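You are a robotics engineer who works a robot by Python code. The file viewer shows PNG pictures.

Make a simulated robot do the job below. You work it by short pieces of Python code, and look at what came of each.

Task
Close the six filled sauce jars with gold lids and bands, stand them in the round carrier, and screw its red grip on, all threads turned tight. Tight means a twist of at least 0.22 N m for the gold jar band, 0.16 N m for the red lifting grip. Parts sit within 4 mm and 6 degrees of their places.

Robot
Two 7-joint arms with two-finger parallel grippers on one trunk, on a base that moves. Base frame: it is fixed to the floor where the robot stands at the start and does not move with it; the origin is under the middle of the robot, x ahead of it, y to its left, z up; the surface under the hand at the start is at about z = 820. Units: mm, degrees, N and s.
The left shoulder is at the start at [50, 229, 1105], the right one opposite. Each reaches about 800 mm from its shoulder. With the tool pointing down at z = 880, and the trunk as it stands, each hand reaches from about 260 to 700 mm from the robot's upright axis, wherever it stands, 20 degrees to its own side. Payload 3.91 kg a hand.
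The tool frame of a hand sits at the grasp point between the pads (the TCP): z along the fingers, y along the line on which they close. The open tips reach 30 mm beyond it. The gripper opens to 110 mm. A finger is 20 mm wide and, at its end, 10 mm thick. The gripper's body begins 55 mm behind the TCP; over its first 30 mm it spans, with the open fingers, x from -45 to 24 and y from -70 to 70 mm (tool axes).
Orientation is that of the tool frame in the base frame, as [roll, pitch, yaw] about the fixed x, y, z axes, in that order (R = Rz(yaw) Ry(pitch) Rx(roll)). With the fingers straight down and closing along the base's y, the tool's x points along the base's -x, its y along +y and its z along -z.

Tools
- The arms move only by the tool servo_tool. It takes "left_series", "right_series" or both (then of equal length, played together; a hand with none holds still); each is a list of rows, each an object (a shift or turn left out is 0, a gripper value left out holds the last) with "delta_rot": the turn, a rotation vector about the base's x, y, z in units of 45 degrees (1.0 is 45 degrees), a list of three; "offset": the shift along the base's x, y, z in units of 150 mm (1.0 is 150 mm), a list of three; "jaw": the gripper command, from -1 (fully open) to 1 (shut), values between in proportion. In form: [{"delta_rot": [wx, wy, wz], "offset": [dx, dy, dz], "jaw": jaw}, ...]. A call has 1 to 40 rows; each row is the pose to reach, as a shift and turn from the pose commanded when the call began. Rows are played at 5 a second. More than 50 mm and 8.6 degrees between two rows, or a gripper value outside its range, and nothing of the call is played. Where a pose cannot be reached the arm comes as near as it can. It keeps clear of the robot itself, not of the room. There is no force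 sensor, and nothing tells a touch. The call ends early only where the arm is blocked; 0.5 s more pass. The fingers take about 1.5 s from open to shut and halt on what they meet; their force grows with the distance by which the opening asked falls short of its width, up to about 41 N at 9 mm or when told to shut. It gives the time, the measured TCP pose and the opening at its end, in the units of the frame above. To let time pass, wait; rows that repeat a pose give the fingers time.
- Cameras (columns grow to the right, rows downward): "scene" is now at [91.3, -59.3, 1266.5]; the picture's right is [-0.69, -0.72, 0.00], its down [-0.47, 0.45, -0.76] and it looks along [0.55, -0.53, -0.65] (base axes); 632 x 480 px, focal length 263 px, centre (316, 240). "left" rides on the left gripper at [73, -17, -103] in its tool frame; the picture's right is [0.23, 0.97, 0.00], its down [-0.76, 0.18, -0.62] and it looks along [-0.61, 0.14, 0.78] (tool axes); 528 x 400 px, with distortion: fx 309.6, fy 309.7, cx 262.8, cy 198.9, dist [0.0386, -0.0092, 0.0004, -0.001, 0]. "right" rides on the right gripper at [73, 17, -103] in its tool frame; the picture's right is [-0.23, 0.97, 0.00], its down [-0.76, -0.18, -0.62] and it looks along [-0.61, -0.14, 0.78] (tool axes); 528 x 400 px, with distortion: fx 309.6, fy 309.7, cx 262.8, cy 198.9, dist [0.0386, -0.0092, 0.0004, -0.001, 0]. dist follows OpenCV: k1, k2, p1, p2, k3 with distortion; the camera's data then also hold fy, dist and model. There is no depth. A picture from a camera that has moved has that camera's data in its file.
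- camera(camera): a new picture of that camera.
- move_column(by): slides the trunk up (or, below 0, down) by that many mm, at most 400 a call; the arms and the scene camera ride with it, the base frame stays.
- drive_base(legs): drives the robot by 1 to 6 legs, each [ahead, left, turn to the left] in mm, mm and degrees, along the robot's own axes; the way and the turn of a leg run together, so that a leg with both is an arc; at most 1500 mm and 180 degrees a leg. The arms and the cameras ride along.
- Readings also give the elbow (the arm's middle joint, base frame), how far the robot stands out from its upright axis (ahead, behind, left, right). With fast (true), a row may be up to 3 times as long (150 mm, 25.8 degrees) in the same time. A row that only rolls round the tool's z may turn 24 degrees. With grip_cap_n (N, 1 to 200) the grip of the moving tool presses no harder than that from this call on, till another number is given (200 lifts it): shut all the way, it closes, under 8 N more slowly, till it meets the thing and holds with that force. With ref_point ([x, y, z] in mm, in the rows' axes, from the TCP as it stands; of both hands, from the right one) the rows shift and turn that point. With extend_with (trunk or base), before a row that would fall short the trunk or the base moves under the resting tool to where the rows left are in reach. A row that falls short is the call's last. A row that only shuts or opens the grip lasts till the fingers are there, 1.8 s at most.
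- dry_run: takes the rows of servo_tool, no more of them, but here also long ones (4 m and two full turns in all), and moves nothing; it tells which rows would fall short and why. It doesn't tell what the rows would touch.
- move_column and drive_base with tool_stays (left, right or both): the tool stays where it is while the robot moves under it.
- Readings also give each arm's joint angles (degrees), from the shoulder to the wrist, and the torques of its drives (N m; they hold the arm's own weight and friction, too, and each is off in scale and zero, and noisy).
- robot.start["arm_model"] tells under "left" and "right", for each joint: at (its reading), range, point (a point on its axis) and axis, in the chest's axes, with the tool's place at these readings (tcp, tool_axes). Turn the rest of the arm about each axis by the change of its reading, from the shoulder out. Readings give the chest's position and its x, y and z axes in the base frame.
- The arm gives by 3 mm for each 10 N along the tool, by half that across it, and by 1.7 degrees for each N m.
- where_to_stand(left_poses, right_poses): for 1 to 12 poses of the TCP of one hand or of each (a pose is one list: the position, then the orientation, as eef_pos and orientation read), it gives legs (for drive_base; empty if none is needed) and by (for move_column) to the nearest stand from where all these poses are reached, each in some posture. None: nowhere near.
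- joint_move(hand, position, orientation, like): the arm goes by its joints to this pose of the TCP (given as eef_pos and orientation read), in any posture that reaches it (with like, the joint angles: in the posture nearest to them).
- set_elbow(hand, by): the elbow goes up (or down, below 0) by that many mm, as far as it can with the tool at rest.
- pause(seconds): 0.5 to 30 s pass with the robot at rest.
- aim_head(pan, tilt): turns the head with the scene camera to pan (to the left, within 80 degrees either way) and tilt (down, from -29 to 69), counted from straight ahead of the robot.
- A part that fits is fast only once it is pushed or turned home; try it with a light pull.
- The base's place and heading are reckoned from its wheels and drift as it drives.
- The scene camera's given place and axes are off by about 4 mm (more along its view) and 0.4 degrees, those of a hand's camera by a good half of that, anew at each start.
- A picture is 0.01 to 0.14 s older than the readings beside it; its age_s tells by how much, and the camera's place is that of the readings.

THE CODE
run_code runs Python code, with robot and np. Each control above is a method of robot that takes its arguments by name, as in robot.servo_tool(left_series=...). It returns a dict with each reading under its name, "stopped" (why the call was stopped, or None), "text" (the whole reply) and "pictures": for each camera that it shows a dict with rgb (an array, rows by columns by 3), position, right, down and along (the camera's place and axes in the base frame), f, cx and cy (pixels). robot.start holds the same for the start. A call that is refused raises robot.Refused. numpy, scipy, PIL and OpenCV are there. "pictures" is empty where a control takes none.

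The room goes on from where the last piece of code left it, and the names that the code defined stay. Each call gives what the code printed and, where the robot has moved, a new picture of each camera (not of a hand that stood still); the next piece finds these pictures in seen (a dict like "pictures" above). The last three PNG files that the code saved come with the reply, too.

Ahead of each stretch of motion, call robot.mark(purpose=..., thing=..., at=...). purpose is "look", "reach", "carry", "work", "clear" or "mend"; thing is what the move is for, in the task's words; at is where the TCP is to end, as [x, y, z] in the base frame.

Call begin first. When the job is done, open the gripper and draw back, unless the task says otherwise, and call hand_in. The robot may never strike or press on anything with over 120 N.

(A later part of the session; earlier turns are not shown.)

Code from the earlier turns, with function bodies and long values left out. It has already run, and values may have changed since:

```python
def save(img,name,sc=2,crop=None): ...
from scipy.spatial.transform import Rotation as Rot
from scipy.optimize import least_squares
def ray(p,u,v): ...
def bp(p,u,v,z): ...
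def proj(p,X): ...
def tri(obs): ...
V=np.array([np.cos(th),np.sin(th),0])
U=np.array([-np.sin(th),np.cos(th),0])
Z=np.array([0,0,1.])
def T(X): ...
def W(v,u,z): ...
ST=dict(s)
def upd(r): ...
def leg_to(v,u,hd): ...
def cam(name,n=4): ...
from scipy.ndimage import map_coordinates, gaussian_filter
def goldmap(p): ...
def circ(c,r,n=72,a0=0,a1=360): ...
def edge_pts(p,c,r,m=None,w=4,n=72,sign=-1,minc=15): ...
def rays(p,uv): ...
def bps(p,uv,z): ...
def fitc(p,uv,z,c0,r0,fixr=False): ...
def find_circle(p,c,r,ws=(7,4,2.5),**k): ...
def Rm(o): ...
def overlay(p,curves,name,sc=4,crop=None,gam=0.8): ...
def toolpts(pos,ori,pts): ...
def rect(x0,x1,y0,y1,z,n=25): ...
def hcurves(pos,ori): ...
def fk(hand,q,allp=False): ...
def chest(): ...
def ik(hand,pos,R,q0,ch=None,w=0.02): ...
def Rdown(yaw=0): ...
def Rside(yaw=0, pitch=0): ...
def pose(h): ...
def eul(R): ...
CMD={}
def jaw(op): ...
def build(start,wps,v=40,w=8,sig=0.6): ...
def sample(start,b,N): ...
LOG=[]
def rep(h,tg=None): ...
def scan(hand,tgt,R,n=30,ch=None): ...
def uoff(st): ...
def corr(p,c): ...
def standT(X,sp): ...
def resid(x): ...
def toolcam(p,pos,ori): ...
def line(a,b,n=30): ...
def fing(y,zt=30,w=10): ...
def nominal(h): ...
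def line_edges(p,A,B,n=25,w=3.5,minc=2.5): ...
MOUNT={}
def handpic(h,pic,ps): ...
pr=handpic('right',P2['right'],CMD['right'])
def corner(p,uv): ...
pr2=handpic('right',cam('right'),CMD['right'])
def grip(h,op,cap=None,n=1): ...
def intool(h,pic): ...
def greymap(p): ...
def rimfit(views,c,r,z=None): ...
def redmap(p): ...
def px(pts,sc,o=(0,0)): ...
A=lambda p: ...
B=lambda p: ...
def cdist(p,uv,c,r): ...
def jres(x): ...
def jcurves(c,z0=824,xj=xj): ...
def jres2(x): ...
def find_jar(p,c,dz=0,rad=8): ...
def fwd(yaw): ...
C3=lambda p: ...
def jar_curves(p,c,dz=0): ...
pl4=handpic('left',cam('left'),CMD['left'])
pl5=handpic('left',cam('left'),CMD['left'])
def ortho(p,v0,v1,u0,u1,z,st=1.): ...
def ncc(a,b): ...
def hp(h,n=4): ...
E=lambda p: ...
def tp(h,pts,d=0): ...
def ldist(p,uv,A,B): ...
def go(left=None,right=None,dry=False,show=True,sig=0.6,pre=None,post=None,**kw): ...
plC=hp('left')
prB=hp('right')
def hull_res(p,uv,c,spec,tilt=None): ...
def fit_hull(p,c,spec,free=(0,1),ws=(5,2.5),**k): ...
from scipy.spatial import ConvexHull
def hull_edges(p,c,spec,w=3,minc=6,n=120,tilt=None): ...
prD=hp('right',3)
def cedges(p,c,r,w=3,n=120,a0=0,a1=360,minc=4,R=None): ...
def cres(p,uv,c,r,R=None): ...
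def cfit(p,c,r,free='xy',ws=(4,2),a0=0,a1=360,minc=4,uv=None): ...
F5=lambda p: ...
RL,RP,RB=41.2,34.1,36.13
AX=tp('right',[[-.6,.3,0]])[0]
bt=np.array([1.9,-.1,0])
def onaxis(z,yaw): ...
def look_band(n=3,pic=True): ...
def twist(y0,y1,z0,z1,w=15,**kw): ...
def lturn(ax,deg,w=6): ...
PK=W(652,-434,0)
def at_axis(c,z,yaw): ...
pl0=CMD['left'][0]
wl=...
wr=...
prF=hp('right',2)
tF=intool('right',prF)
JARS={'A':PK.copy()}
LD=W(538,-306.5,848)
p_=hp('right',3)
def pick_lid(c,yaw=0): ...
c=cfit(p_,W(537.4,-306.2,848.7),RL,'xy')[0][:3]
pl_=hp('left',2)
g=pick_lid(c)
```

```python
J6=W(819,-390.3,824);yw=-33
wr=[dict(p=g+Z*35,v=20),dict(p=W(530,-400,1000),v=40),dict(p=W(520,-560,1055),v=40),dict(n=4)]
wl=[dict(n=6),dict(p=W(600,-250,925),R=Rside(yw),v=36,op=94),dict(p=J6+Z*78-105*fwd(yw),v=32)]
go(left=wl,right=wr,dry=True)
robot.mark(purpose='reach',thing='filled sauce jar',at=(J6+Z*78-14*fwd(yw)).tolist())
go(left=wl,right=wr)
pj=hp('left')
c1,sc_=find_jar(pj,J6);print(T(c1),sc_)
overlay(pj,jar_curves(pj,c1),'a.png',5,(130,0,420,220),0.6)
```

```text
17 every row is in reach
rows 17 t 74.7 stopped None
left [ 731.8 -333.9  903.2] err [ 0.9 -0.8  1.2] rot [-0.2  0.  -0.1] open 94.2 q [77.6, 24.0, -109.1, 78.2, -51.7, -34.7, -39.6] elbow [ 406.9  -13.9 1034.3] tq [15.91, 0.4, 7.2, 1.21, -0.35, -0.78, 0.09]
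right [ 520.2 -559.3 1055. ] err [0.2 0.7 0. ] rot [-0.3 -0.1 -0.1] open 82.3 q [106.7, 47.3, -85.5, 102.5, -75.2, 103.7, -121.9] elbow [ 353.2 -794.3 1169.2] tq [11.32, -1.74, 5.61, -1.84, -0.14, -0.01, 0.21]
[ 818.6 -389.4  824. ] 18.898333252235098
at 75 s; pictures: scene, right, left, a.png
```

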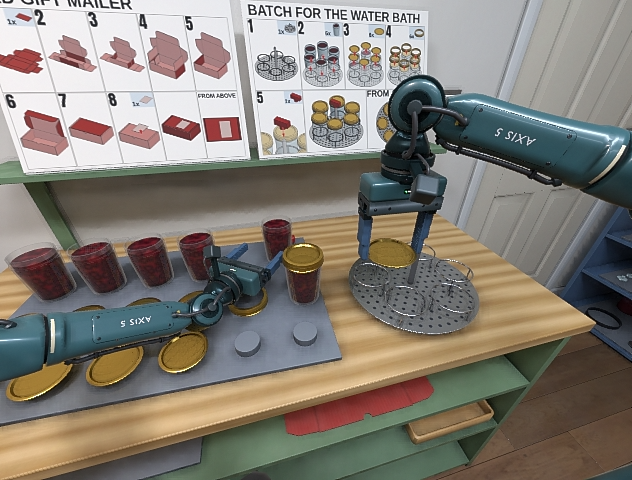

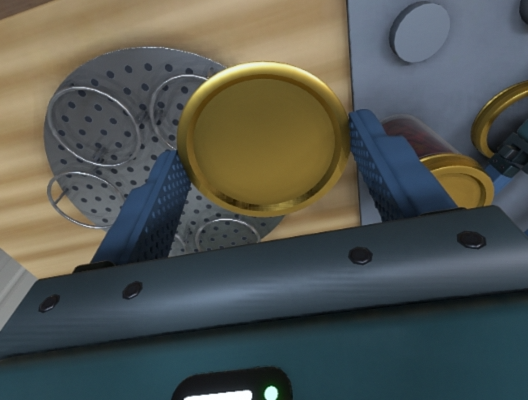

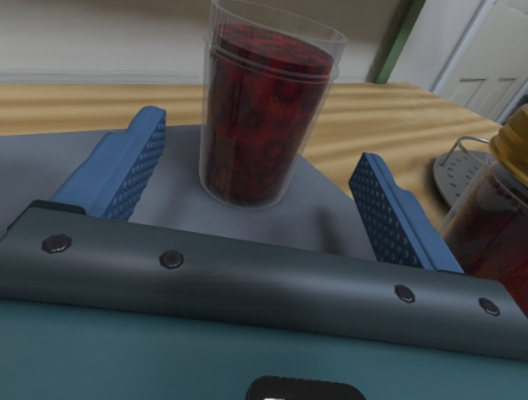

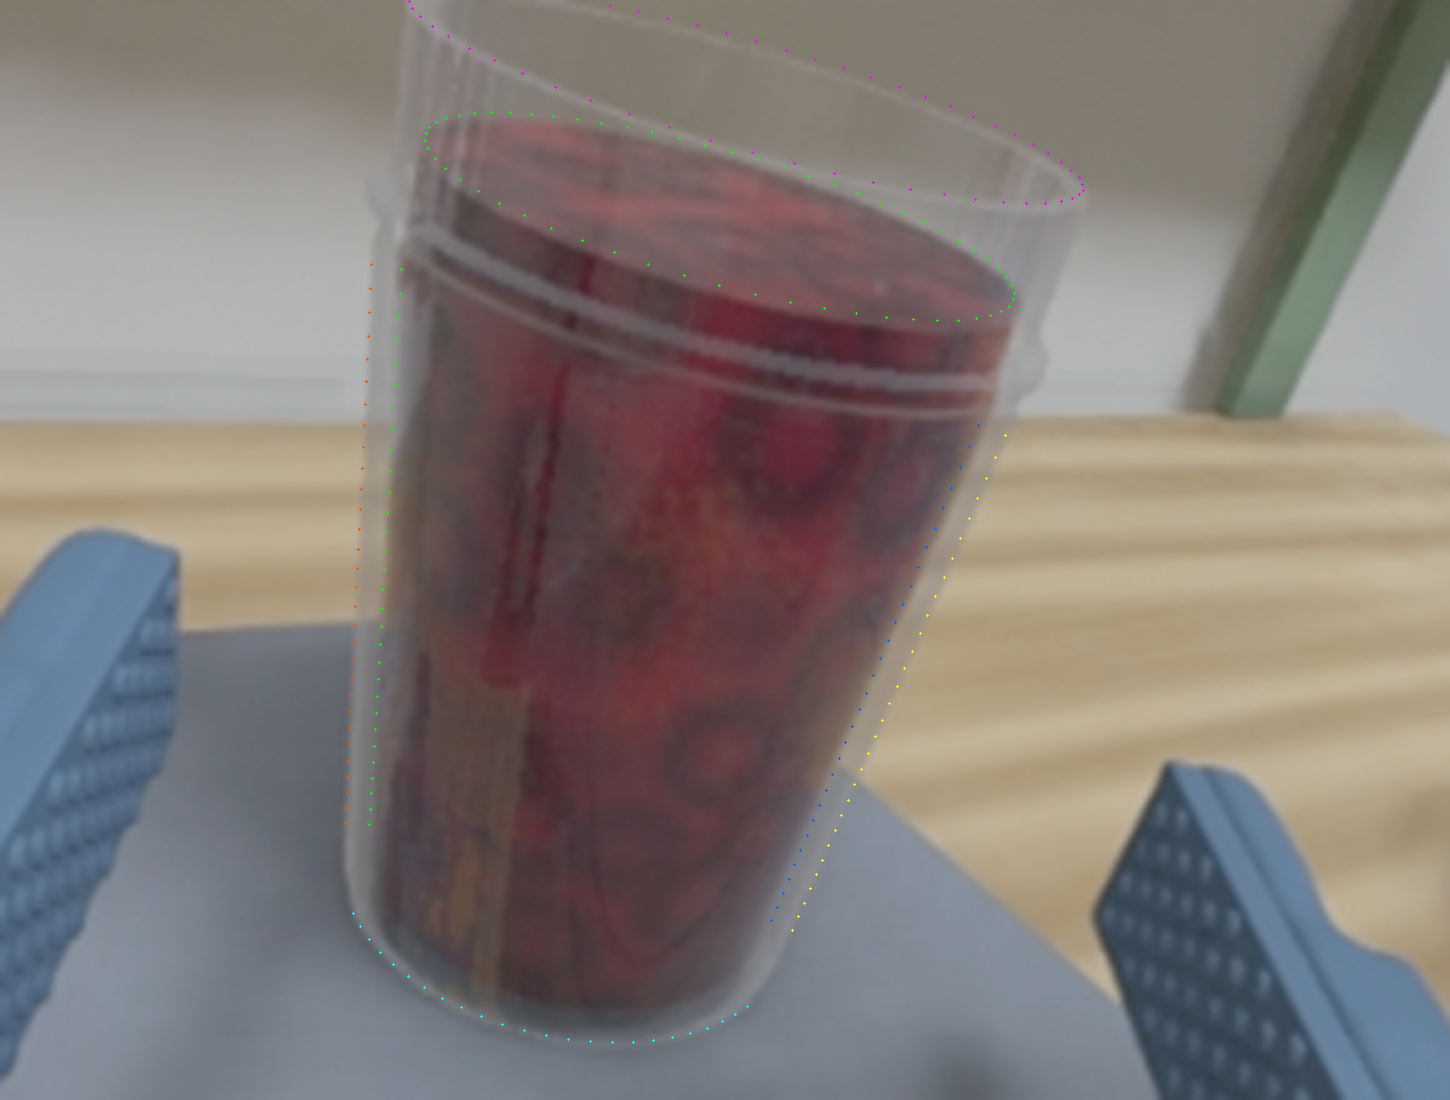

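```python
def lw(p):  # left picture in a frame with z up, origin at the TCP, x along the fingers
    M=np.array([[0,0,1],[0,-1,0],[1,0,0.]]);m=MOUNT['left'];q=dict(m);q['rgb']=p['rgb']
    for k in('position','right','down','along'): q[k]=M@m[k]
    return q
def jar_in_hand(p):
    q=lw(p);x=cfit(q,[13,0,32.7],36.7,'xyz',ws=(6,4,2),minc=3);return x
print('ref',jar_in_hand(pl4),jar_in_hand(pl5))
J6=c1
go(left=[dict(p=J6+Z*78-14*fwd(yw),v=20,op=94)],post={'left':0})
pk=hp('left',3);print(jar_in_hand(pk))
def jp(v,u,z,yaw): return dict(p=W(v,u,z)-13*fwd(yaw),R=Rside(yaw))
p0=CMD['left'][0];y2=-40
wp=[dict(p=p0+Z*22-8*fwd(yw),v=14),dict(jp(715,-320,938,yw),v=28),dict(jp(610,-305,938,-33),v=34),dict(jp(525,-400,938,-36),v=34),dict(jp(500,-530,928,y2),v=32),dict(jp(500,-530,900,y2),v=14),dict(jp(500,-530,892,y2),v=5)]
go(left=wp,dry=True)
robot.mark(purpose='carry',thing='filled sauce jar',at=wp[-1]['p'].tolist())
go(left=wp)
pk2=hp('left',3);print(jar_in_hand(pk2))
x=jar_in_hand(pk2)[0];overlay(lw(pk2),[circ(x[:3],36.7,90)],'a.png',4,(150,0,420,200),0.6)
```

```text
ref (array([12.67, -0.06, 32.83, 36.7 ,  0.  ,  0.  ]), 0.17394850096231096, 119) (array([10.96, -0.1 , 33.48, 36.7 ,  0.  ,  0.  ]), 0.19710813597232857, 119)
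rows 7 t 77.5 stopped None
left [ 806.8 -381.4  902.2] err [-0.   0.3  0.2] rot [-0.3  0.1  0.1] open 79.2 q [75.2, 5.4, -106.9, 45.4, -68.1, -24.7, -18.0] elbow [ 427.9 -114.4 1017.3] tq [17.6, -0.3, 5.47, 0.09, -0.08, -0.93, 0.08]
(array([13.05, -0.11, 33.64, 36.7 ,  0.  ,  0.  ]), 0.2230418854833438, 118)
23 every row is in reach
rows 23 t 82.6 stopped None
left [ 490.9 -522.   891.6] err [ 0.8 -0.3 -0.4] rot [ 0.1  0.2 -0.1] open 79.1 q [70.2, 3.1, -113.5, 103.7, -33.0, -69.2, -71.2] elbow [ 417.3 -124.1  990.6] tq [13.88, -3.25, 9.51, 3.22, -2.23, -0.69, 0.17]
(array([11.81,  0.01, 34.21, 36.7 ,  0.  ,  0.  ]), 0.19236924470499872, 119)
at 83 s; pictures: scene, left, a.png
```

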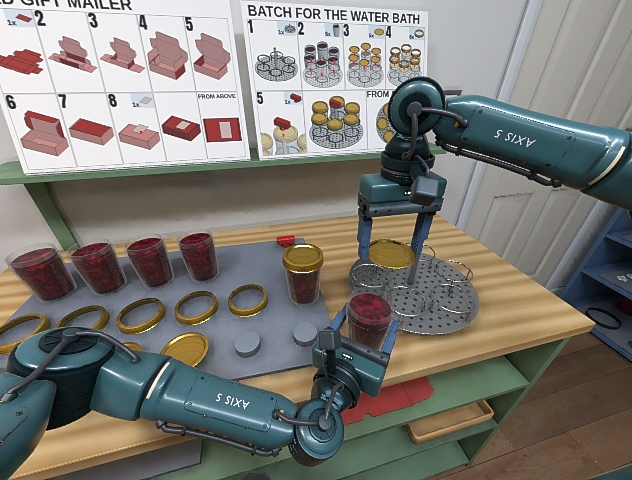

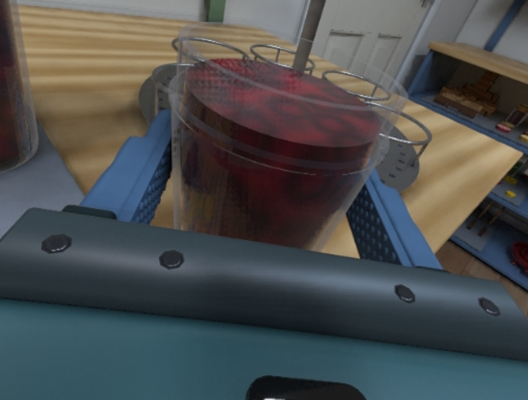

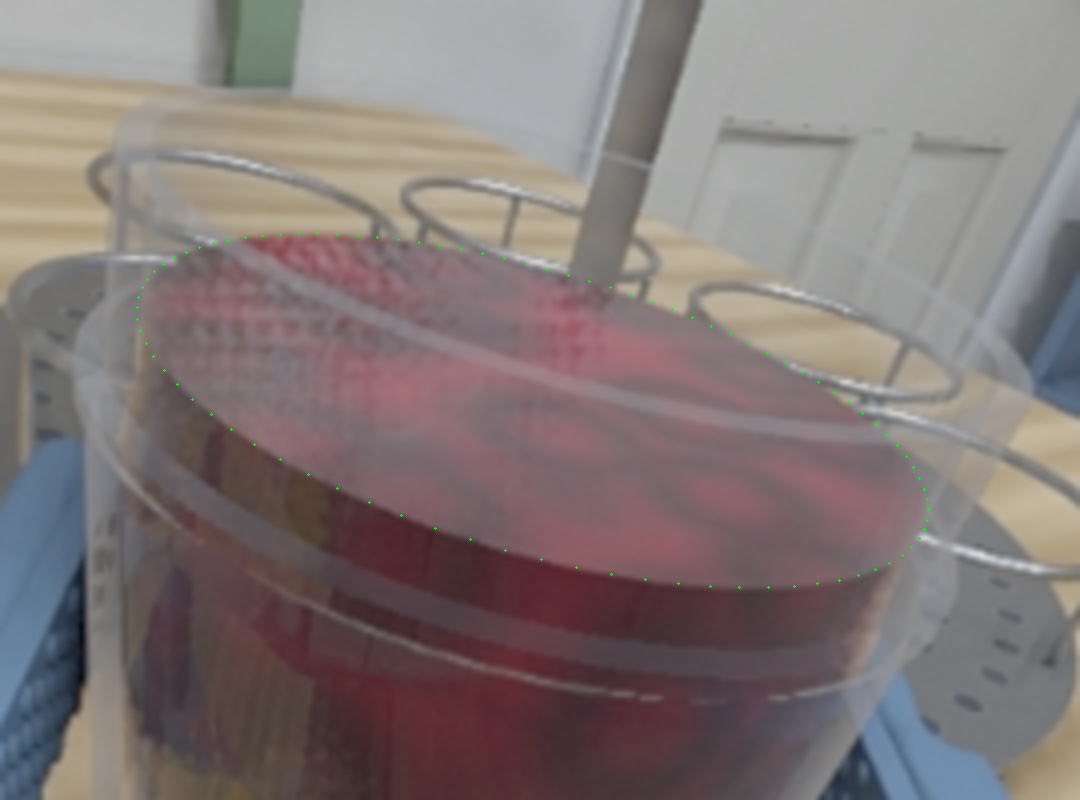

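```python
def jar_axis(xh):
    p,R=CMD['left'];return p+R[:,2]*(xh[0]+1.6)-R[:,1]*(xh[1]+.4)
def lid_over(ax,z,xl,yaw=0): return np.r_[ax[:2],z]-Rdown(yaw)@np.r_[xl[:2],0]
xl=cfit(intool('right',hp('right',2)),[0,0,26.5],RL,'xyzab')[0];print(xl)
ax=jar_axis(jar_in_hand(pk2)[0]);print(T(ax),cfit(lw(pk2),[12,0,34],36.7,'xyzab',ws=(4,2),minc=3)[0],cfit(lw(pl5),[12,0,34],36.7,'xyzab',ws=(4,2),minc=3)[0])
robot.mark(purpose='carry',thing='gold lid',at=lid_over(ax,969,xl).tolist())
go(left=[dict(p=CMD['left'][0]-Z*1.4,v=2),dict(n=4)],right=[dict(p=lid_over(ax,1000,xl),v=30),dict(p=lid_over(ax,975,xl),v=14),dict(p=lid_over(ax,969,xl),v=4)])
a=hp('left',3);print(jar_in_hand(a))
overlay(a,[circ(np.r_[ax[:2],969-26.6],RL,120),circ(np.r_[ax[:2],937.6],40.3,120)],'a.png',5,(140,0,450,150),.6)
```

```text
[ 0.03  0.01 26.46 41.2   0.18 -0.08]
[ 500.6 -529.9  892. ] [12.44 -0.13 33.97 36.7   0.13 -0.19] [12.4  -0.18 32.92 36.7   0.12 -0.42]
rows 8 t 84.4 stopped None
left [ 490.1 -521.   891.7] err [0.1 0.6 1.1] rot [ 0.  -0.  -0.1] open 79.1 q [69.7, 3.0, -113.8, 103.2, -33.7, -69.1, -70.8] elbow [ 416.5 -125.6  992.5] tq [12.31, -1.67, 7.49, 2.66, -1.19, -0.57, 0.12]
right [ 502.7 -529.7  967.9] err [ 2.1  0.3 -1.1] rot [-0.3 -0.1 -0.1] open 82.3 q [98.1, 46.8, -90.1, 111.7, -82.9, 93.4, -114.2] elbow [ 360.3 -791.7 1140.5] tq [11.33, -0.88, 5.65, -1.02, -0.19, -0.01, 0.2]
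(array([13.05, -0.35, 33.63, 36.7 ,  0.  ,  0.  ]), 0.29703063049515066, 119)
at 84 s; pictures: scene, right, left, a.png
```

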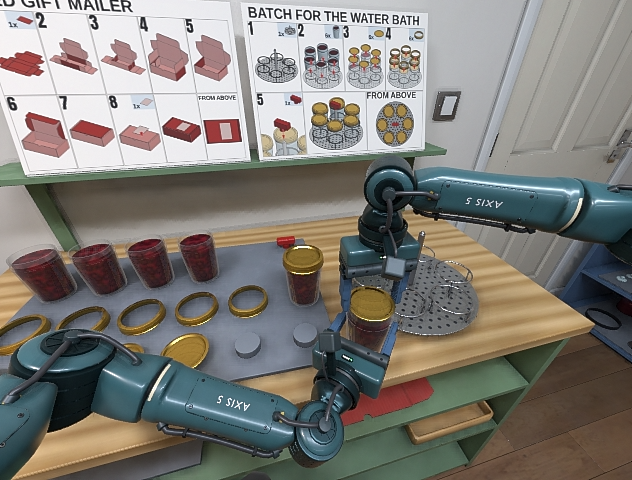

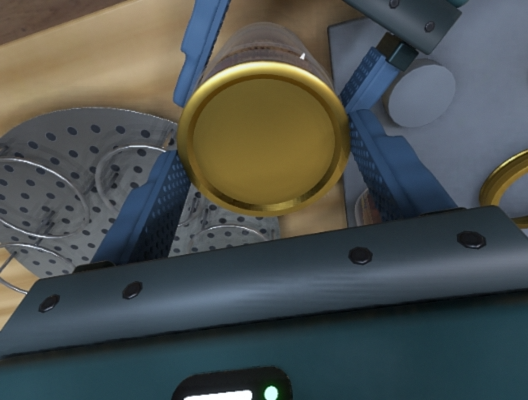

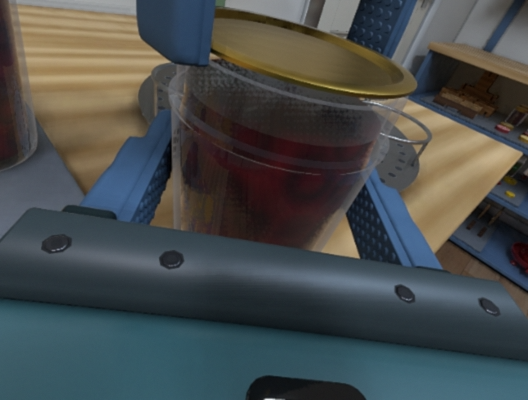

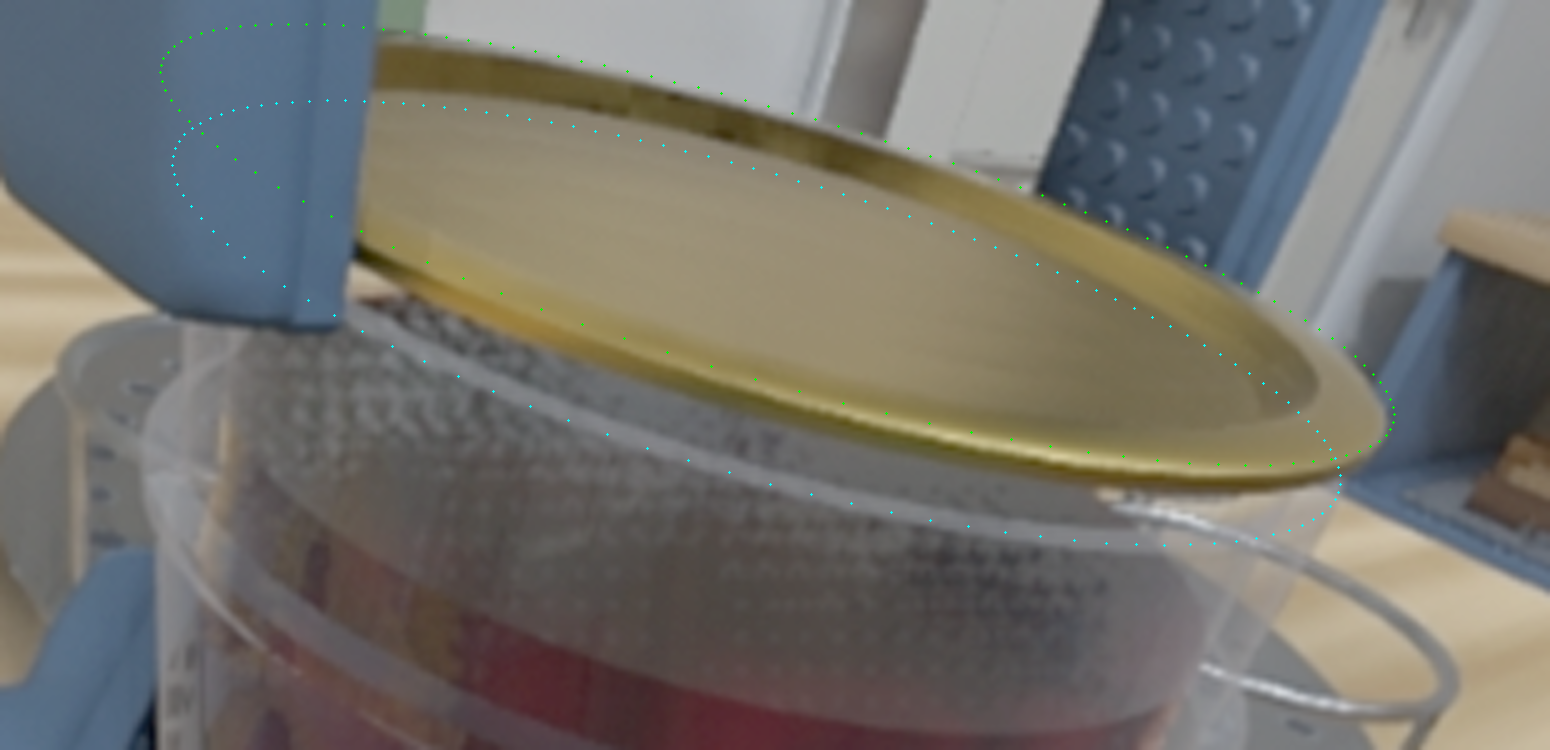

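```python
BD=W(657.5,-305,846)
wp=[dict(p=CMD['right'][0]+Z*34,v=17,op=101),dict(p=W(640,-320,1003),v=38),dict(p=BD+Z*85,v=28)]
go(right=wp,dry=True)
robot.mark(purpose='reach',thing='gold jar band',at=np.r_[BD[:2],862].tolist())
go(right=wp,pre={'right':94})
def seated_lid(ax,z,pic='a.png'):
    a=hp('left',3);c=np.r_[ax[:2],z]
    uv=np.r_[cedges(a,c,RL,w=5,n=160,minc=3)]
    spec=[(-.7,RL),(.7,RL-.5)]
    for w in(5,2.5):
        pts=np.concatenate([proj(a,circ(c+Z*dz,r,180)) for dz,r in spec]);h=pts[ConvexHull(pts).vertices];h=np.r_[h,h[:1]];sl=np.r_[0,np.cumsum(np.linalg.norm(np.diff(h,axis=0),axis=1))]
        t=np.linspace(0,sl[-1],140,endpoint=False);q=np.stack([np.interp(t,sl,h[:,0]),np.interp(t,sl,h[:,1])],1)
        tg=np.roll(q,-1,0)-np.roll(q,1,0);nr=np.stack([tg[:,1],-tg[:,0]],1);nr/=np.linalg.norm(nr,axis=1)[:,None];nr*=np.sign(((q-q.mean(0))*nr).sum(1))[:,None]
        im=a['rgb'].astype(float);ts=np.arange(-w,w+.01,.25);uv=[]
        for p0,b in zip(q,nr):
            pp=p0+ts[:,None]*b
            if pp.min()<1: continue
            pr_=np.stack([gaussian_filter(map_coordinates(im[...,k],pp.T[::-1],order=1),2) for k in range(3)],1)
            g=np.gradient(pr_[:,2],.25);i=g.argmax()     # blue rises on leaving the gold
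            if 1<i<len(ts)-2 and g[i]>3: uv.append(p0+(ts[i]+.25*(g[i-1]-g[i+1])/(2*(g[i-1]-2*g[i]+g[i+1])))*b)
        uv=np.array(uv)
        o=least_squares(lambda x:hull_res(a,uv,x[:3],spec,tilt=x[3:]),np.r_[c,0,0],loss='soft_l1',f_scale=.5);c=o.x[:3]
    if pic: overlay(a,[circ(c+Z*dz,r,120) for dz,r in spec],pic,5,(140,0,450,150),.6)
    print('seated lid',T(c),'tilt',o.x[3:],'res',np.median(np.abs(o.fun)).round(2),len(uv));return c
_hp=hp
hp=lambda h,n=0:plC
print('first jar:');seated_lid(W(498.2,-528.4,0),938.8,None);hp=_hp
cl=seated_lid(ax,938)
p_=hp('right',3);print(T(cfit(p_,BD,RB,'xy',ws=(5,3,2))[0][:3]),T(cfit(p_,BD,RB,'xyz',ws=(5,3,2))[0][:3]),'first band',T(cfit(prB,W(658,-417,846),RB,'xyz')[0][:3]),T(cfit(prD,W(658,-417,846),RB,'xyz')[0][:3]))
```

```text
14 every row is in reach
rows 14 t 88.0 stopped None
right [ 657.5 -303.7  928.7] err [ 0.   1.3 -2.3] rot [-0.1  0.  -0.1] open 101.1 q [92.8, -10.7, -93.3, 34.0, -85.5, 90.2, -134.7] elbow [ 431.9 -505.4 1117.2] tq [16.07, 0.22, 2.92, -0.34, -0.25, -0.07, 0.24]
first jar:
seated lid [ 497.7 -529.1  938.6] tilt [ 0.48 -0.18] res 0.34 140
seated lid [ 499.8 -529.7  938.1] tilt [ 0.27 -0.32] res 0.31 139
[ 656.9 -303.8  846. ] [ 656.2 -304.   848.4] first band [ 657.9 -416.4  847.4] [ 657.9 -417.   845.9]
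at 88 s; pictures: scene, right, left, a.png
```

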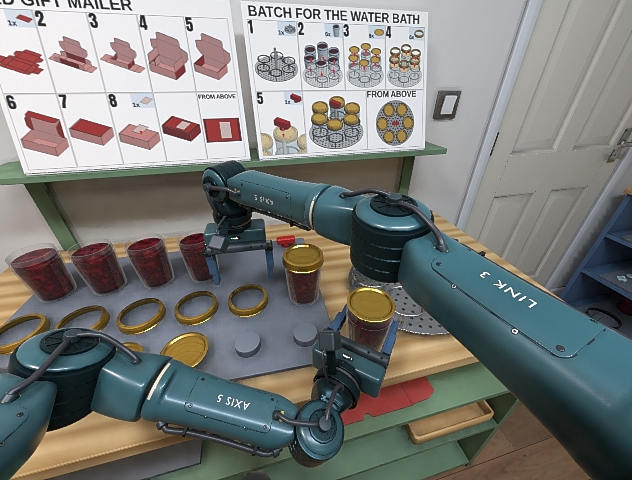

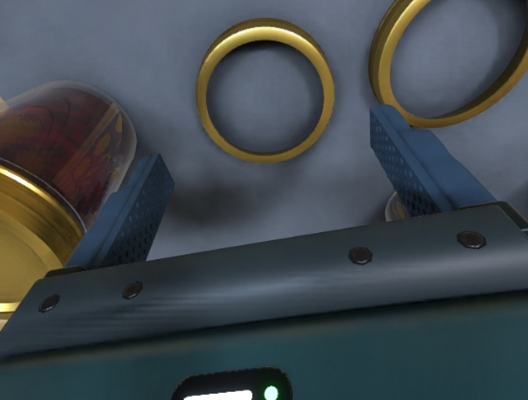

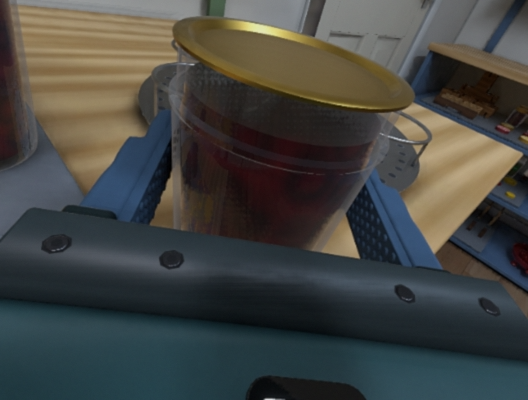

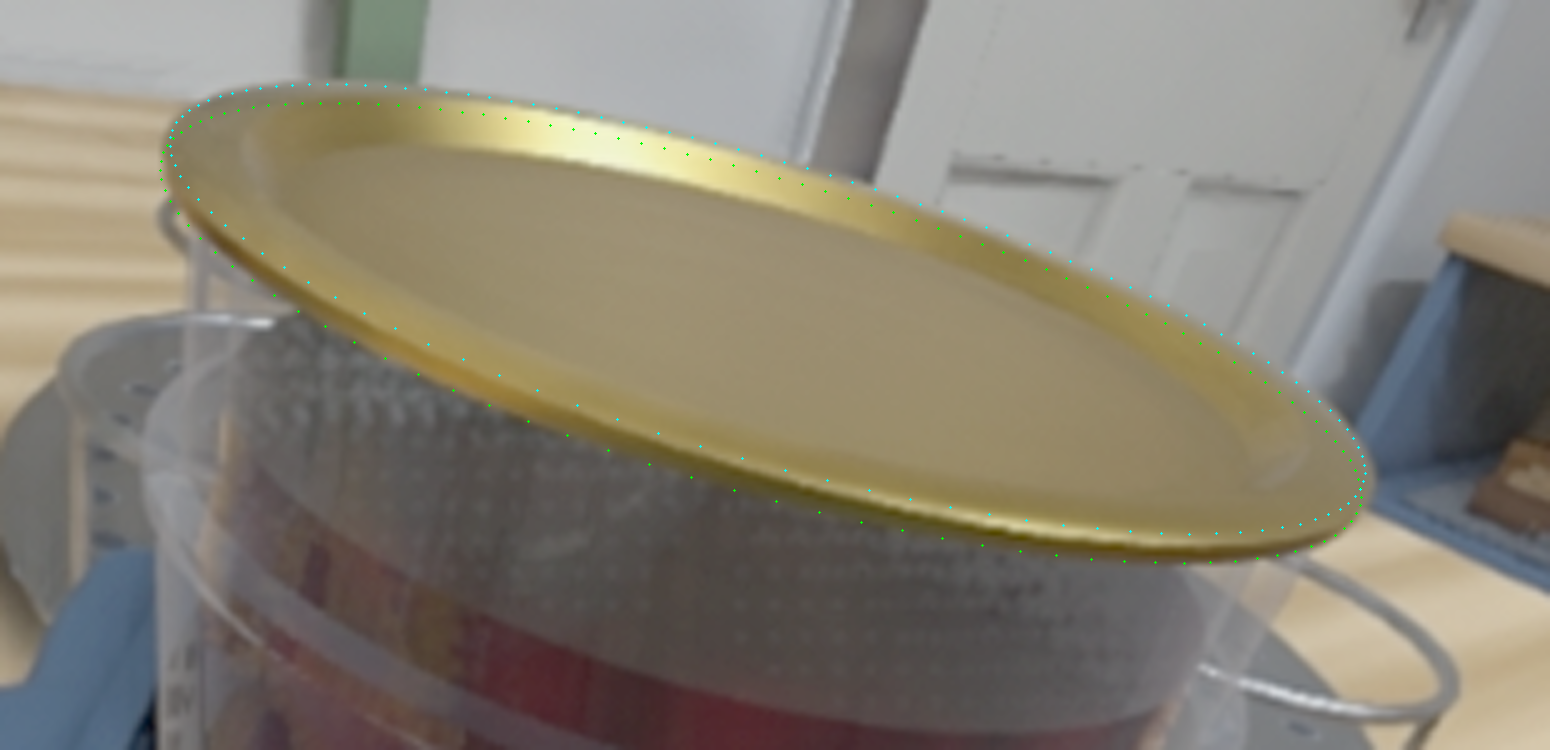

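```python
def pick_band(c):
    g=np.r_[c[:2],862.]
    go(right=[dict(p=g+Z*24,v=28),dict(p=g,v=12)],post={'right':0},grip_cap_n=20)
    t=intool('right',hp('right',2));x=cfit(t,[0,0,15.5],RB,'xyzab');print('band in hand',x[0],round(x[1],2));return g,x[0]
g,xb=pick_band(W(656.4,-304,0))
AX=cl+W(.5,.7,0);bt=np.r_[xb[:2],0];Y0=54
robot.mark(purpose='carry',thing='gold jar band',at=onaxis(961,Y0).tolist())
go(right=[dict(p=g+Z*45-V*5,v=22),dict(p=W(615,-315,1000),v=36),dict(p=onaxis(1000,Y0),R=Rdown(Y0),v=36),dict(p=onaxis(977,Y0),v=12)])
def check_over(pic=True):
    a=hp('right',3);b=hp('left',3);t=intool('right',a);zt=CMD['right'][0][2]-939.3
    xb=cfit(t,np.r_[bt[:2],15.5],RB,'xyzab')[0];xp=cfit(t,np.r_[bt[:2],zt+2.5],RP,'xyz',a0=70,a1=290,minc=2)
    print('band',xb,'panel',xp[0],round(xp[1],2),'expected z',round(zt+2.5,1),'offset',(xp[0][:2]-xb[:2]).round(2))
    if pic:
        overlay(t,[circ(xb[:3],RB,90),circ(xp[0][:3],RP,90)],'a.png',4,(140,20,400,250))
        overlay(b,[circ(tp('right',[[xb[0],xb[1],xb[2]+15.6]])[0],44,120),circ(cl,RL,120)],'b.png',4,(140,0,480,150),.6)
    return xb,xp[0]
xb,xp=check_over()
```

```text
rows 6 t 90.7 stopped None
right [ 657.  -303.1  861.3] err [ 0.6  0.9 -0.7] rot [-0.1 -0.1 -0.2] open 88.3 q [86.2, -11.4, -95.9, 32.9, -87.9, 84.1, -134.9] elbow [ 431.9 -500.7 1081.3] tq [16.09, -0.89, 3.22, -0.57, -0.15, 0.03, 0.18]
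band in hand [-0.04  0.01 15.37 36.13 -0.35  0.83] 0.05
rows 16 t 94.2 stopped None
right [ 500.5 -531.   976.5] err [ 0.2 -1.9 -0.5] rot [ 0.1  0.1 -0. ] open 88.3 q [96.3, 46.7, -86.2, 111.4, -82.7, 96.2, -168.0] elbow [ 359.9 -793.5 1128.7] tq [11.81, -1.56, 5.47, -0.87, -0.16, 0.02, 0.28]
band [-0.11  0.   15.17 36.13  0.01  0.21] panel [-0.33  0.48 39.74 34.1   0.    0.  ] 0.07 expected z 40.2 offset [-0.21  0.48]
at 94 s; pictures: scene, right, left, a.png, b.png
```

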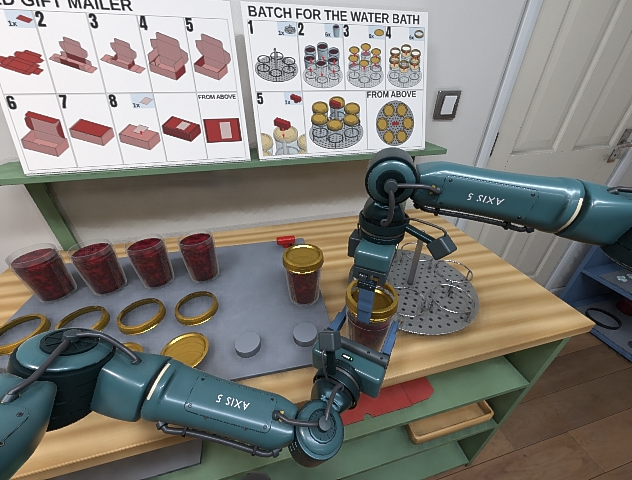

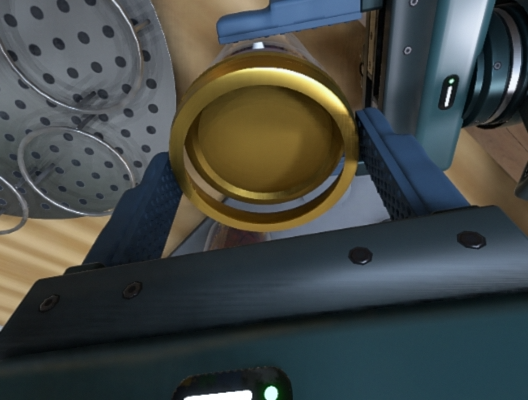

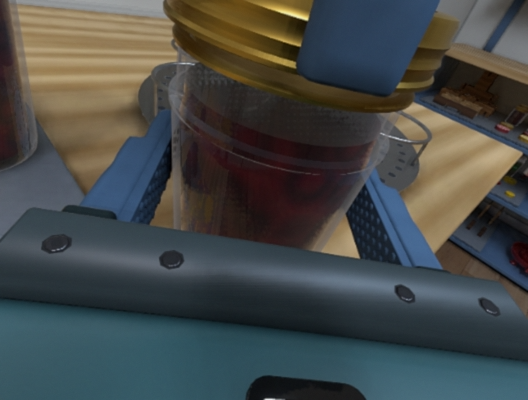

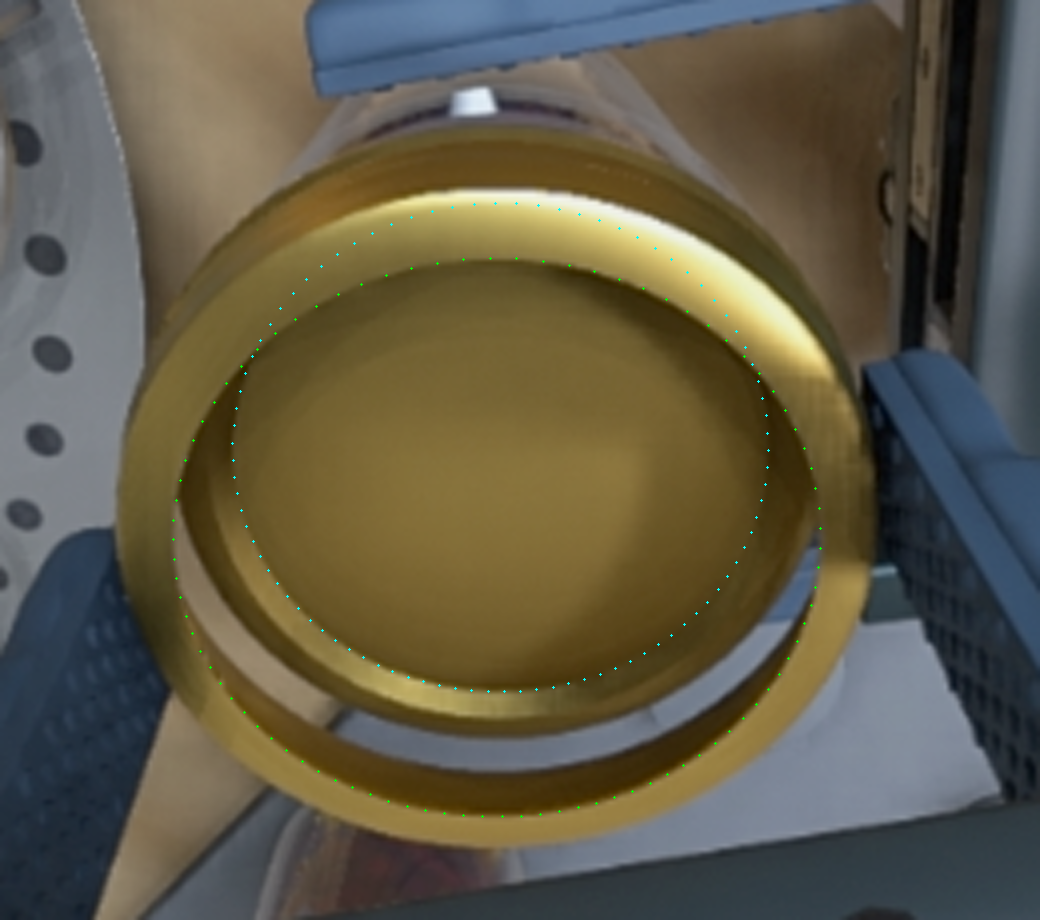

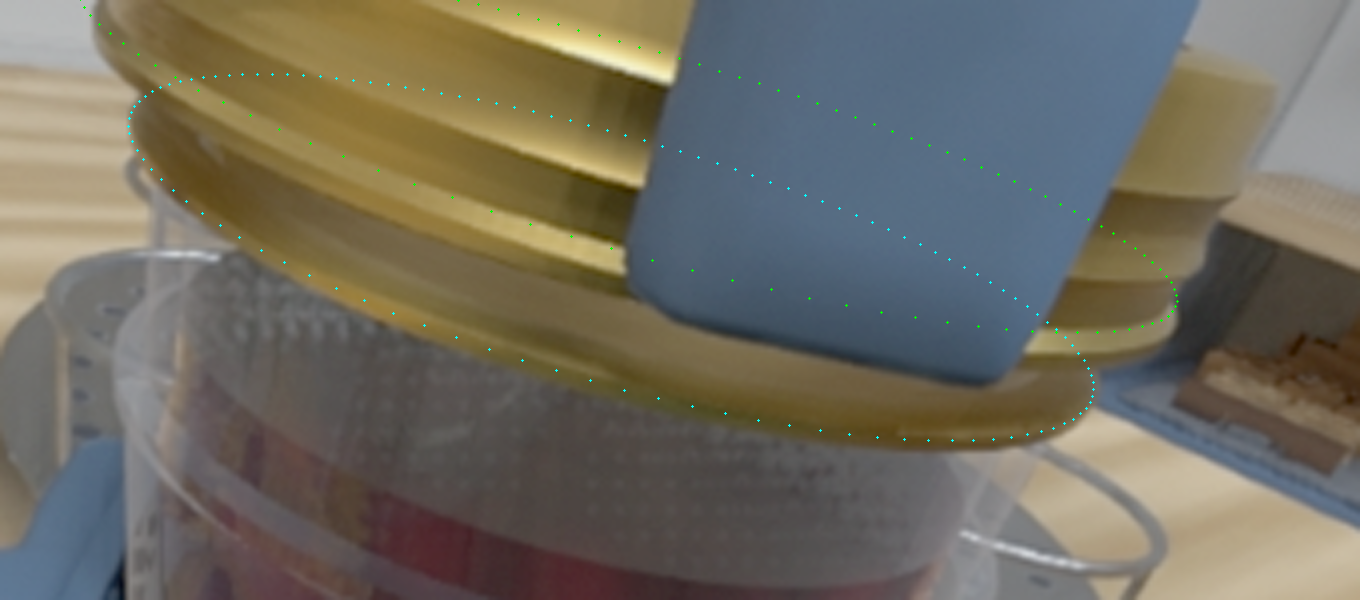

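```python
def tw_wp(y0,y1,z0,z1,w=16):
    n=int(np.ceil(abs(y1-y0)/10))
    return [dict(p=onaxis(z0+(z1-z0)*k/n,y0+(y1-y0)*k/n),R=Rdown(y0+(y1-y0)*k/n),w=w) for k in range(1,n+1)]
def gap(pic=False):
    a=hp('right',3);t=intool('right',a);xb=cfit(t,np.r_[bt[:2],15],RB,'xyz')[0];xp=cfit(t,xb[:3]+[0,0,5.3],RP,'xyz',a0=100,a1=260,ws=(2.5,1.5),minc=2)
    q=ST['right_joint torques'][6];e=lambda h:np.degrees(Rot.from_matrix(pose(h)[1]@CMD[h][1].T).as_rotvec())[2]
    print(f"gap {xp[0][2]-xb[2]:.2f} band {xb[:3]} panel {xp[0][:3]} twist {q-.21:.2f} give R {e('right'):.1f} L {e('left'):.1f} j7 {ST['right_joint angles'][6]}")
    if pic: save((255*(hp('left',2)['rgb']/255.)**.6).astype(np.uint8),'b.png',4,(140,0,460,200))
def set_and_turn(xb,xp,dz=0,deg=300):
    global AX,bt
    bt=np.r_[xb[:2],0];AX=tp('right',[[xp[0],xp[1]-.15,0]])[0];z0=960+(xb[2]-15)+dz
    robot.mark(purpose='work',thing='gold jar band',at=onaxis(z0-4.5,Y0-deg).tolist())
    go(right=[dict(p=onaxis(z0+13,Y0),v=4),dict(p=onaxis(z0,Y0),v=5),dict(n=1)]+tw_wp(Y0,Y0-deg,z0,z0-4.3*deg/300));gap()
    return z0-4.3*deg/300
zc=set_and_turn(xb,xp)
```

```text
rows 26 t 99.8 stopped None
right [ 499.8 -528.1  956.4] err [-0.4  0.6  0.5] rot [ 0.1  0.  -0. ] open 88.3 q [102.6, 46.7, -97.9, 112.3, -81.4, 87.9, 131.5] elbow [ 358.1 -792.2 1156. ] tq [10.63, -1.18, 4.4, -2.02, -0.75, -0.36, 0.23]
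gap 5.25 band [ 0.62 -0.07 15.13] panel [ 0.15 -0.4  20.39] twist 0.02 give R -0.0 L -0.2 j7 131.5
at 100 s; pictures: scene, right, left
```

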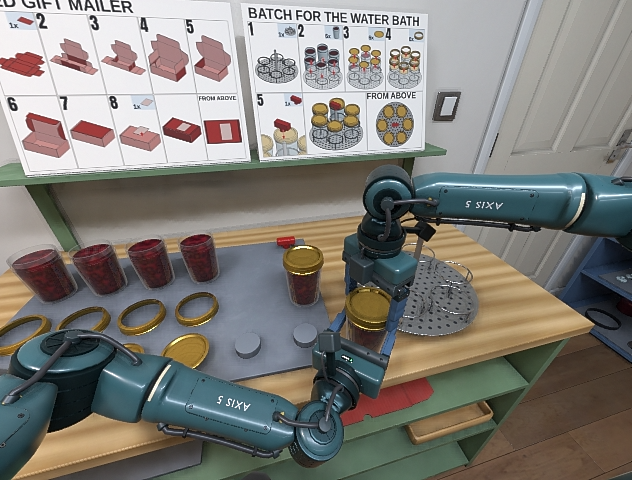

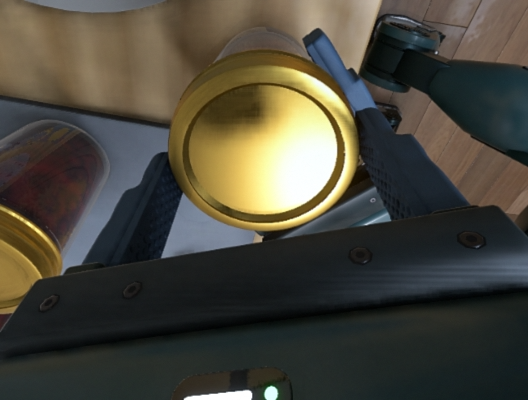

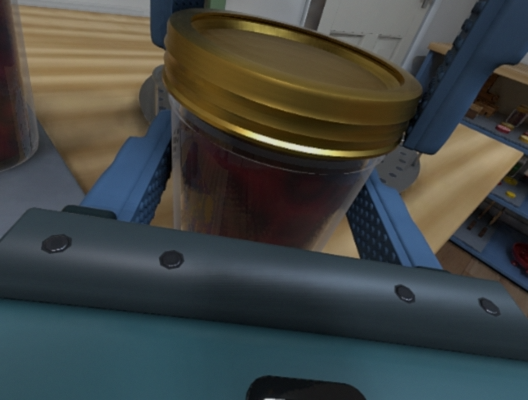

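```python
def finish(yfrom,dr,dl,z):
    wr=tw_wp(yfrom,yfrom-dr,z,z-.014*(dr+dl)*.6,w=max(2,dr/5)) if dr else None
    wl=lturn(cl,dl,w=max(2,dl/5)) if dl else None
    go(right=wr,left=wl);gap();return yfrom-dr,(z-.014*(dr+dl)*.6 if dr else z)
yr,zc=finish(Y0-300,36,20,zc)
```

```text
rows 7 t 101.6 stopped None
left [ 487.8 -526.1  891.7] err [-0.1 -0.6  1.1] rot [-0.   0.  -0.9] open 79.1 q [63.3, -6.8, -110.0, 96.9, -28.9, -90.1, -78.4] elbow [ 397.8 -178.1  957.9] tq [10.37, -4.3, 6.93, 3.16, -1.22, -0.51, 0.13]
right [ 499.1 -528.3  956.7] err [-1.1  0.4  1.3] rot [-0.3 -0.   0.7] open 88.3 q [105.2, 46.3, -100.4, 112.3, -80.2, 86.9, 166.7] elbow [ 356.7 -790.5 1158.4] tq [10.34, -0.74, 4.82, -1.24, 0.04, -0.37, 0.47]
gap 5.54 band [ 0.78  0.   14.8 ] panel [-0.91 -0.18 20.34] twist 0.26 give R 0.7 L -0.9 j7 166.7
at 102 s; pictures: scene, right, left
```

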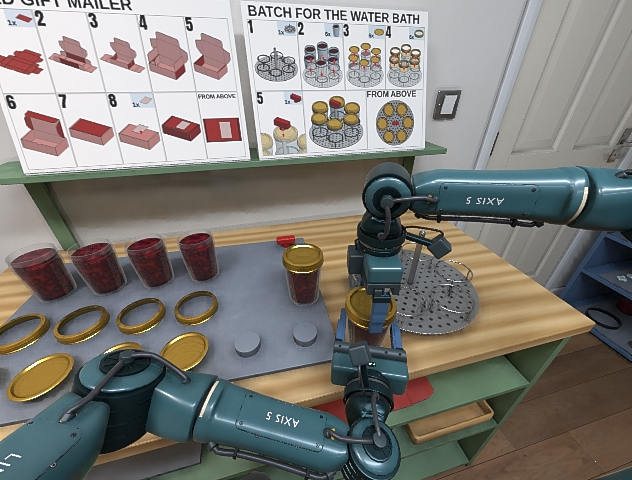

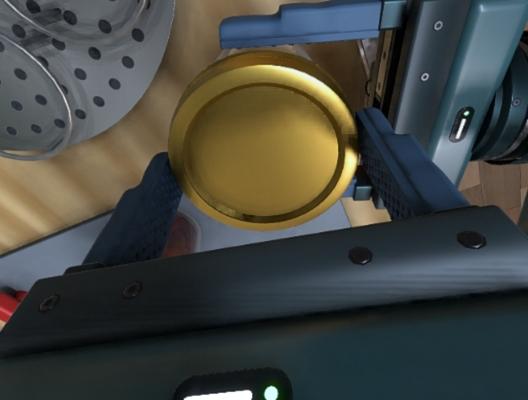

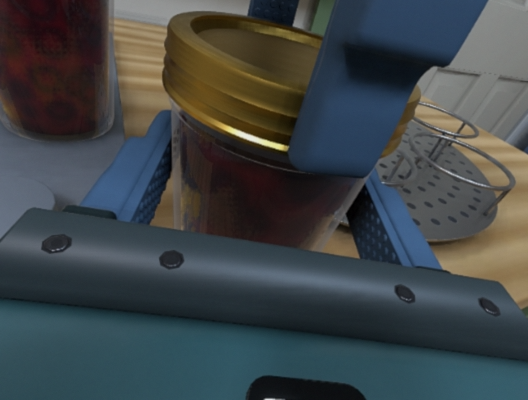

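```python
yr,zc=finish(yr,0,5,zc);rep('right',CMD['right'])
```

```text
rows 5 t 102.7 stopped None
left [ 487.1 -525.1  891.3] err [-0.4  1.4  0.7] rot [ 0.   0.1 -1.2] open 79.1 q [61.6, -9.4, -109.0, 94.3, -28.6, -94.2, -79.7] elbow [ 394.  -191.6  955.5] tq [10.01, -4.3, 6.7, 2.99, -1.12, -0.64, 0.1]
gap 5.94 band [ 0.81 -0.   14.72] panel [-1.28 -0.14 20.65] twist 0.44 give R 0.7 L -1.2 j7 166.6
right [ 498.8 -528.3  956.6] err [-1.4  0.4  1.2] rot [-0.1  0.1  0.7] open 88.3 q [105.1, 46.4, -100.4, 112.3, -80.2, 86.8, 166.6] elbow [ 355.6 -791.9 1161.5] tq [11.1, -1.14, 4.66, -1.27, -0.22, -0.12, 0.65]
at 103 s; pictures: scene, left
```

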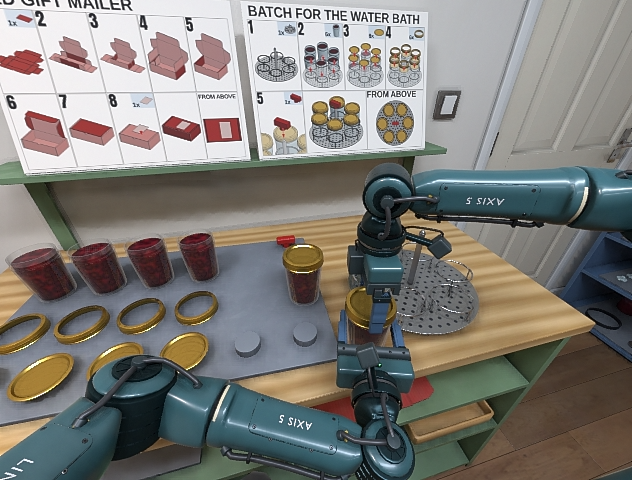

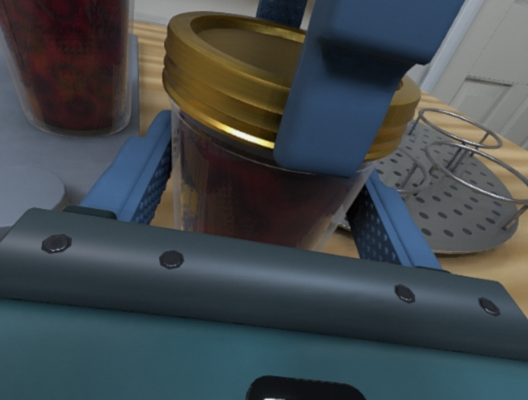

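```python
JARS['B']=np.r_[AX[:2],0]
def lyaw(): R=CMD['left'][1];return float(np.degrees(np.arctan2(R[:,2]@U,R[:,2]@V)))
def hd(): a=np.array(ST['chest axes']);return np.degrees(np.arctan2(a[1,0],a[0,0]))
def drive(v,u,h=None):
    x0=np.r_[ST['robot x, y, heading'][:2],0];h0=hd();hh=ST['robot x, y, heading'][2]
    lg=leg_to(v,u,hh if h is None else h);r=upd(robot.drive_base(legs=[lg]));LOG.append(r)
    x1=np.r_[ST['robot x, y, heading'][:2],0];Rz=Rot.from_euler('z',hd()-h0,degrees=True).as_matrix()
    for k in CMD: CMD[k]=(x1+Rz@(CMD[k][0]-x0),Rz@CMD[k][1])
    print('leg',np.round(lg,1),'base',T(x1),round(hd(),2),r['stopped'],r['clock']);rep('left',CMD['left']);rep('right',CMD['right'])
print(T(np.r_[ST['robot x, y, heading'][:2],0]),hd())
pl0=CMD['left'][0];yl=lyaw();pr0=CMD['right'][0]
wl=[dict(p=pl0-45*fwd(yl-5)+Z*3,R=Rside(yl-8),v=25,op=100),dict(p=W(412,-490,910),R=Rside(-30),v=28),dict(p=W(430,-370,940),v=35),dict(p=W(470,-272,952),R=Rside(-20),v=30,op=92)]
wr=[dict(p=pr0+Z*46,v=18,op=97),dict(p=W(538,-418,1003),spin=282,w=20)]
go(left=wl,right=wr,dry=True)
robot.mark(purpose='clear',thing='closed sauce jar',at=W(538,-418,1003).tolist())
go(left=wl,right=wr,pre={'left':96,'right':99})
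robot.mark(purpose='reach',thing='gold lid',at=W(537,-194,875).tolist())
drive(85,-134)
```

```text
[  80.5 -357.8    0. ] 23.239966904785607
19 every row is in reach
Traceback (most recent call last):
  File "code65", line 17, in <module>
    go(left=wl,right=wr,pre={'left':96,'right':99})
    ~~^^^^^^^^^^^^^^^^^^^^^^^^^^^^^^^^^^^^^^^^^^^^^
  File "code40", line 17, in go
    r=upd(robot.servo_tool(**args,**kw));LOG.append(r)
          ~~~~~~~~~~~~~~~~^^^^^^^^^^^^^
Refused: row 6 steps farther than a row can; nothing moved
at 103 s; pictures: scene
```

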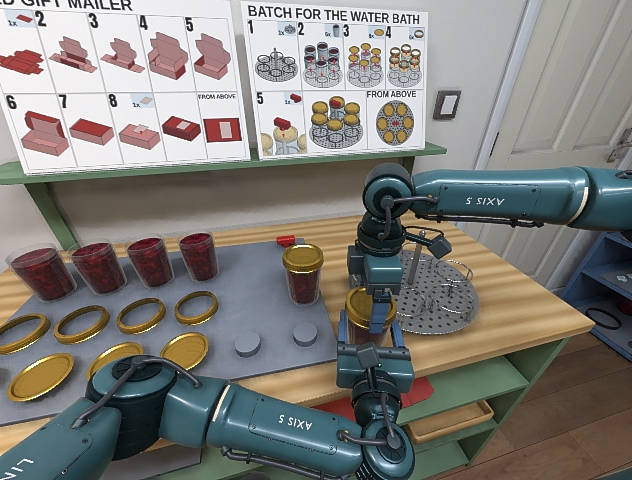

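```python
def hd(): a=np.array(ST['chest axes']);return np.degrees(np.arctan2(a[0,1],a[0,0]))
wr=[dict(p=pr0+Z*46,v=18,op=96),dict(p=W(538,-418,1000),spin=102,w=8.4)]
robot.mark(purpose='clear',thing='closed sauce jar',at=W(538,-418,1000).tolist())
go(left=wl,right=wr,pre={'left':96,'right':99})
robot.mark(purpose='reach',thing='gold lid',at=W(537,-194,875).tolist())
drive(85,-134)
p_=hp('right',3);LD=W(536,-194,848.7)
print(T(cfit(p_,LD,RL,'xy',ws=(12,6,3,2))[0][:3]),T(cfit(p_,LD,RL,'xyz',ws=(12,6,3,2))[0][:3]))
```

```text
rows 17 t 107.0 stopped None
left [ 470.1 -271.6  954.4] err [0.1 0.4 2.4] rot [ 0.   0.1 -0.1] open 92.0 q [79.7, 41.4, -122.8, 142.0, -37.9, -88.0, -73.5] elbow [ 365.9   68.7 1048.8] tq [9.03, 0.06, 5.45, 3.13, -0.99, -0.41, 0.1]
right [ 538.1 -417.4  999.7] err [ 0.1  0.6 -0.3] rot [-0.1  0.2 -0.3] open 96.3 q [102.4, 24.5, -90.5, 93.6, -78.4, 94.1, 70.3] elbow [ 417.6 -691.1 1167. ] tq [13.43, 0.07, 5.29, -1.22, -0.26, -0.01, 0.25]
leg [  6.7 223.8   0. ] base [  84.3 -130.     0. ] -23.13 None 109.7
left [472.1 -43.3 951.6] err [-1.5  0.2 -0.4] rot [0.1 0.1 0. ] open 92.0 q [79.6, 41.3, -122.8, 142.0, -37.9, -88.1, -73.5] elbow [ 365.7  297.5 1047.9] tq [9.26, 0.25, 5.48, 3.35, -1.0, -0.35, 0.1]
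right [ 541.7 -189.6  999. ] err [-0.2 -0.3 -1. ] rot [0.  0.1 0.1] open 96.3 q [102.4, 24.6, -90.5, 93.7, -78.5, 94.0, 70.0] elbow [ 419.6 -462.6 1165.1] tq [13.76, 0.23, 5.8, -1.48, -0.18, -0.03, 0.17]
[ 542.8 -187.3  848.7] [ 531.2 -189.2  823.1]
at 110 s; pictures: scene, right, left
```

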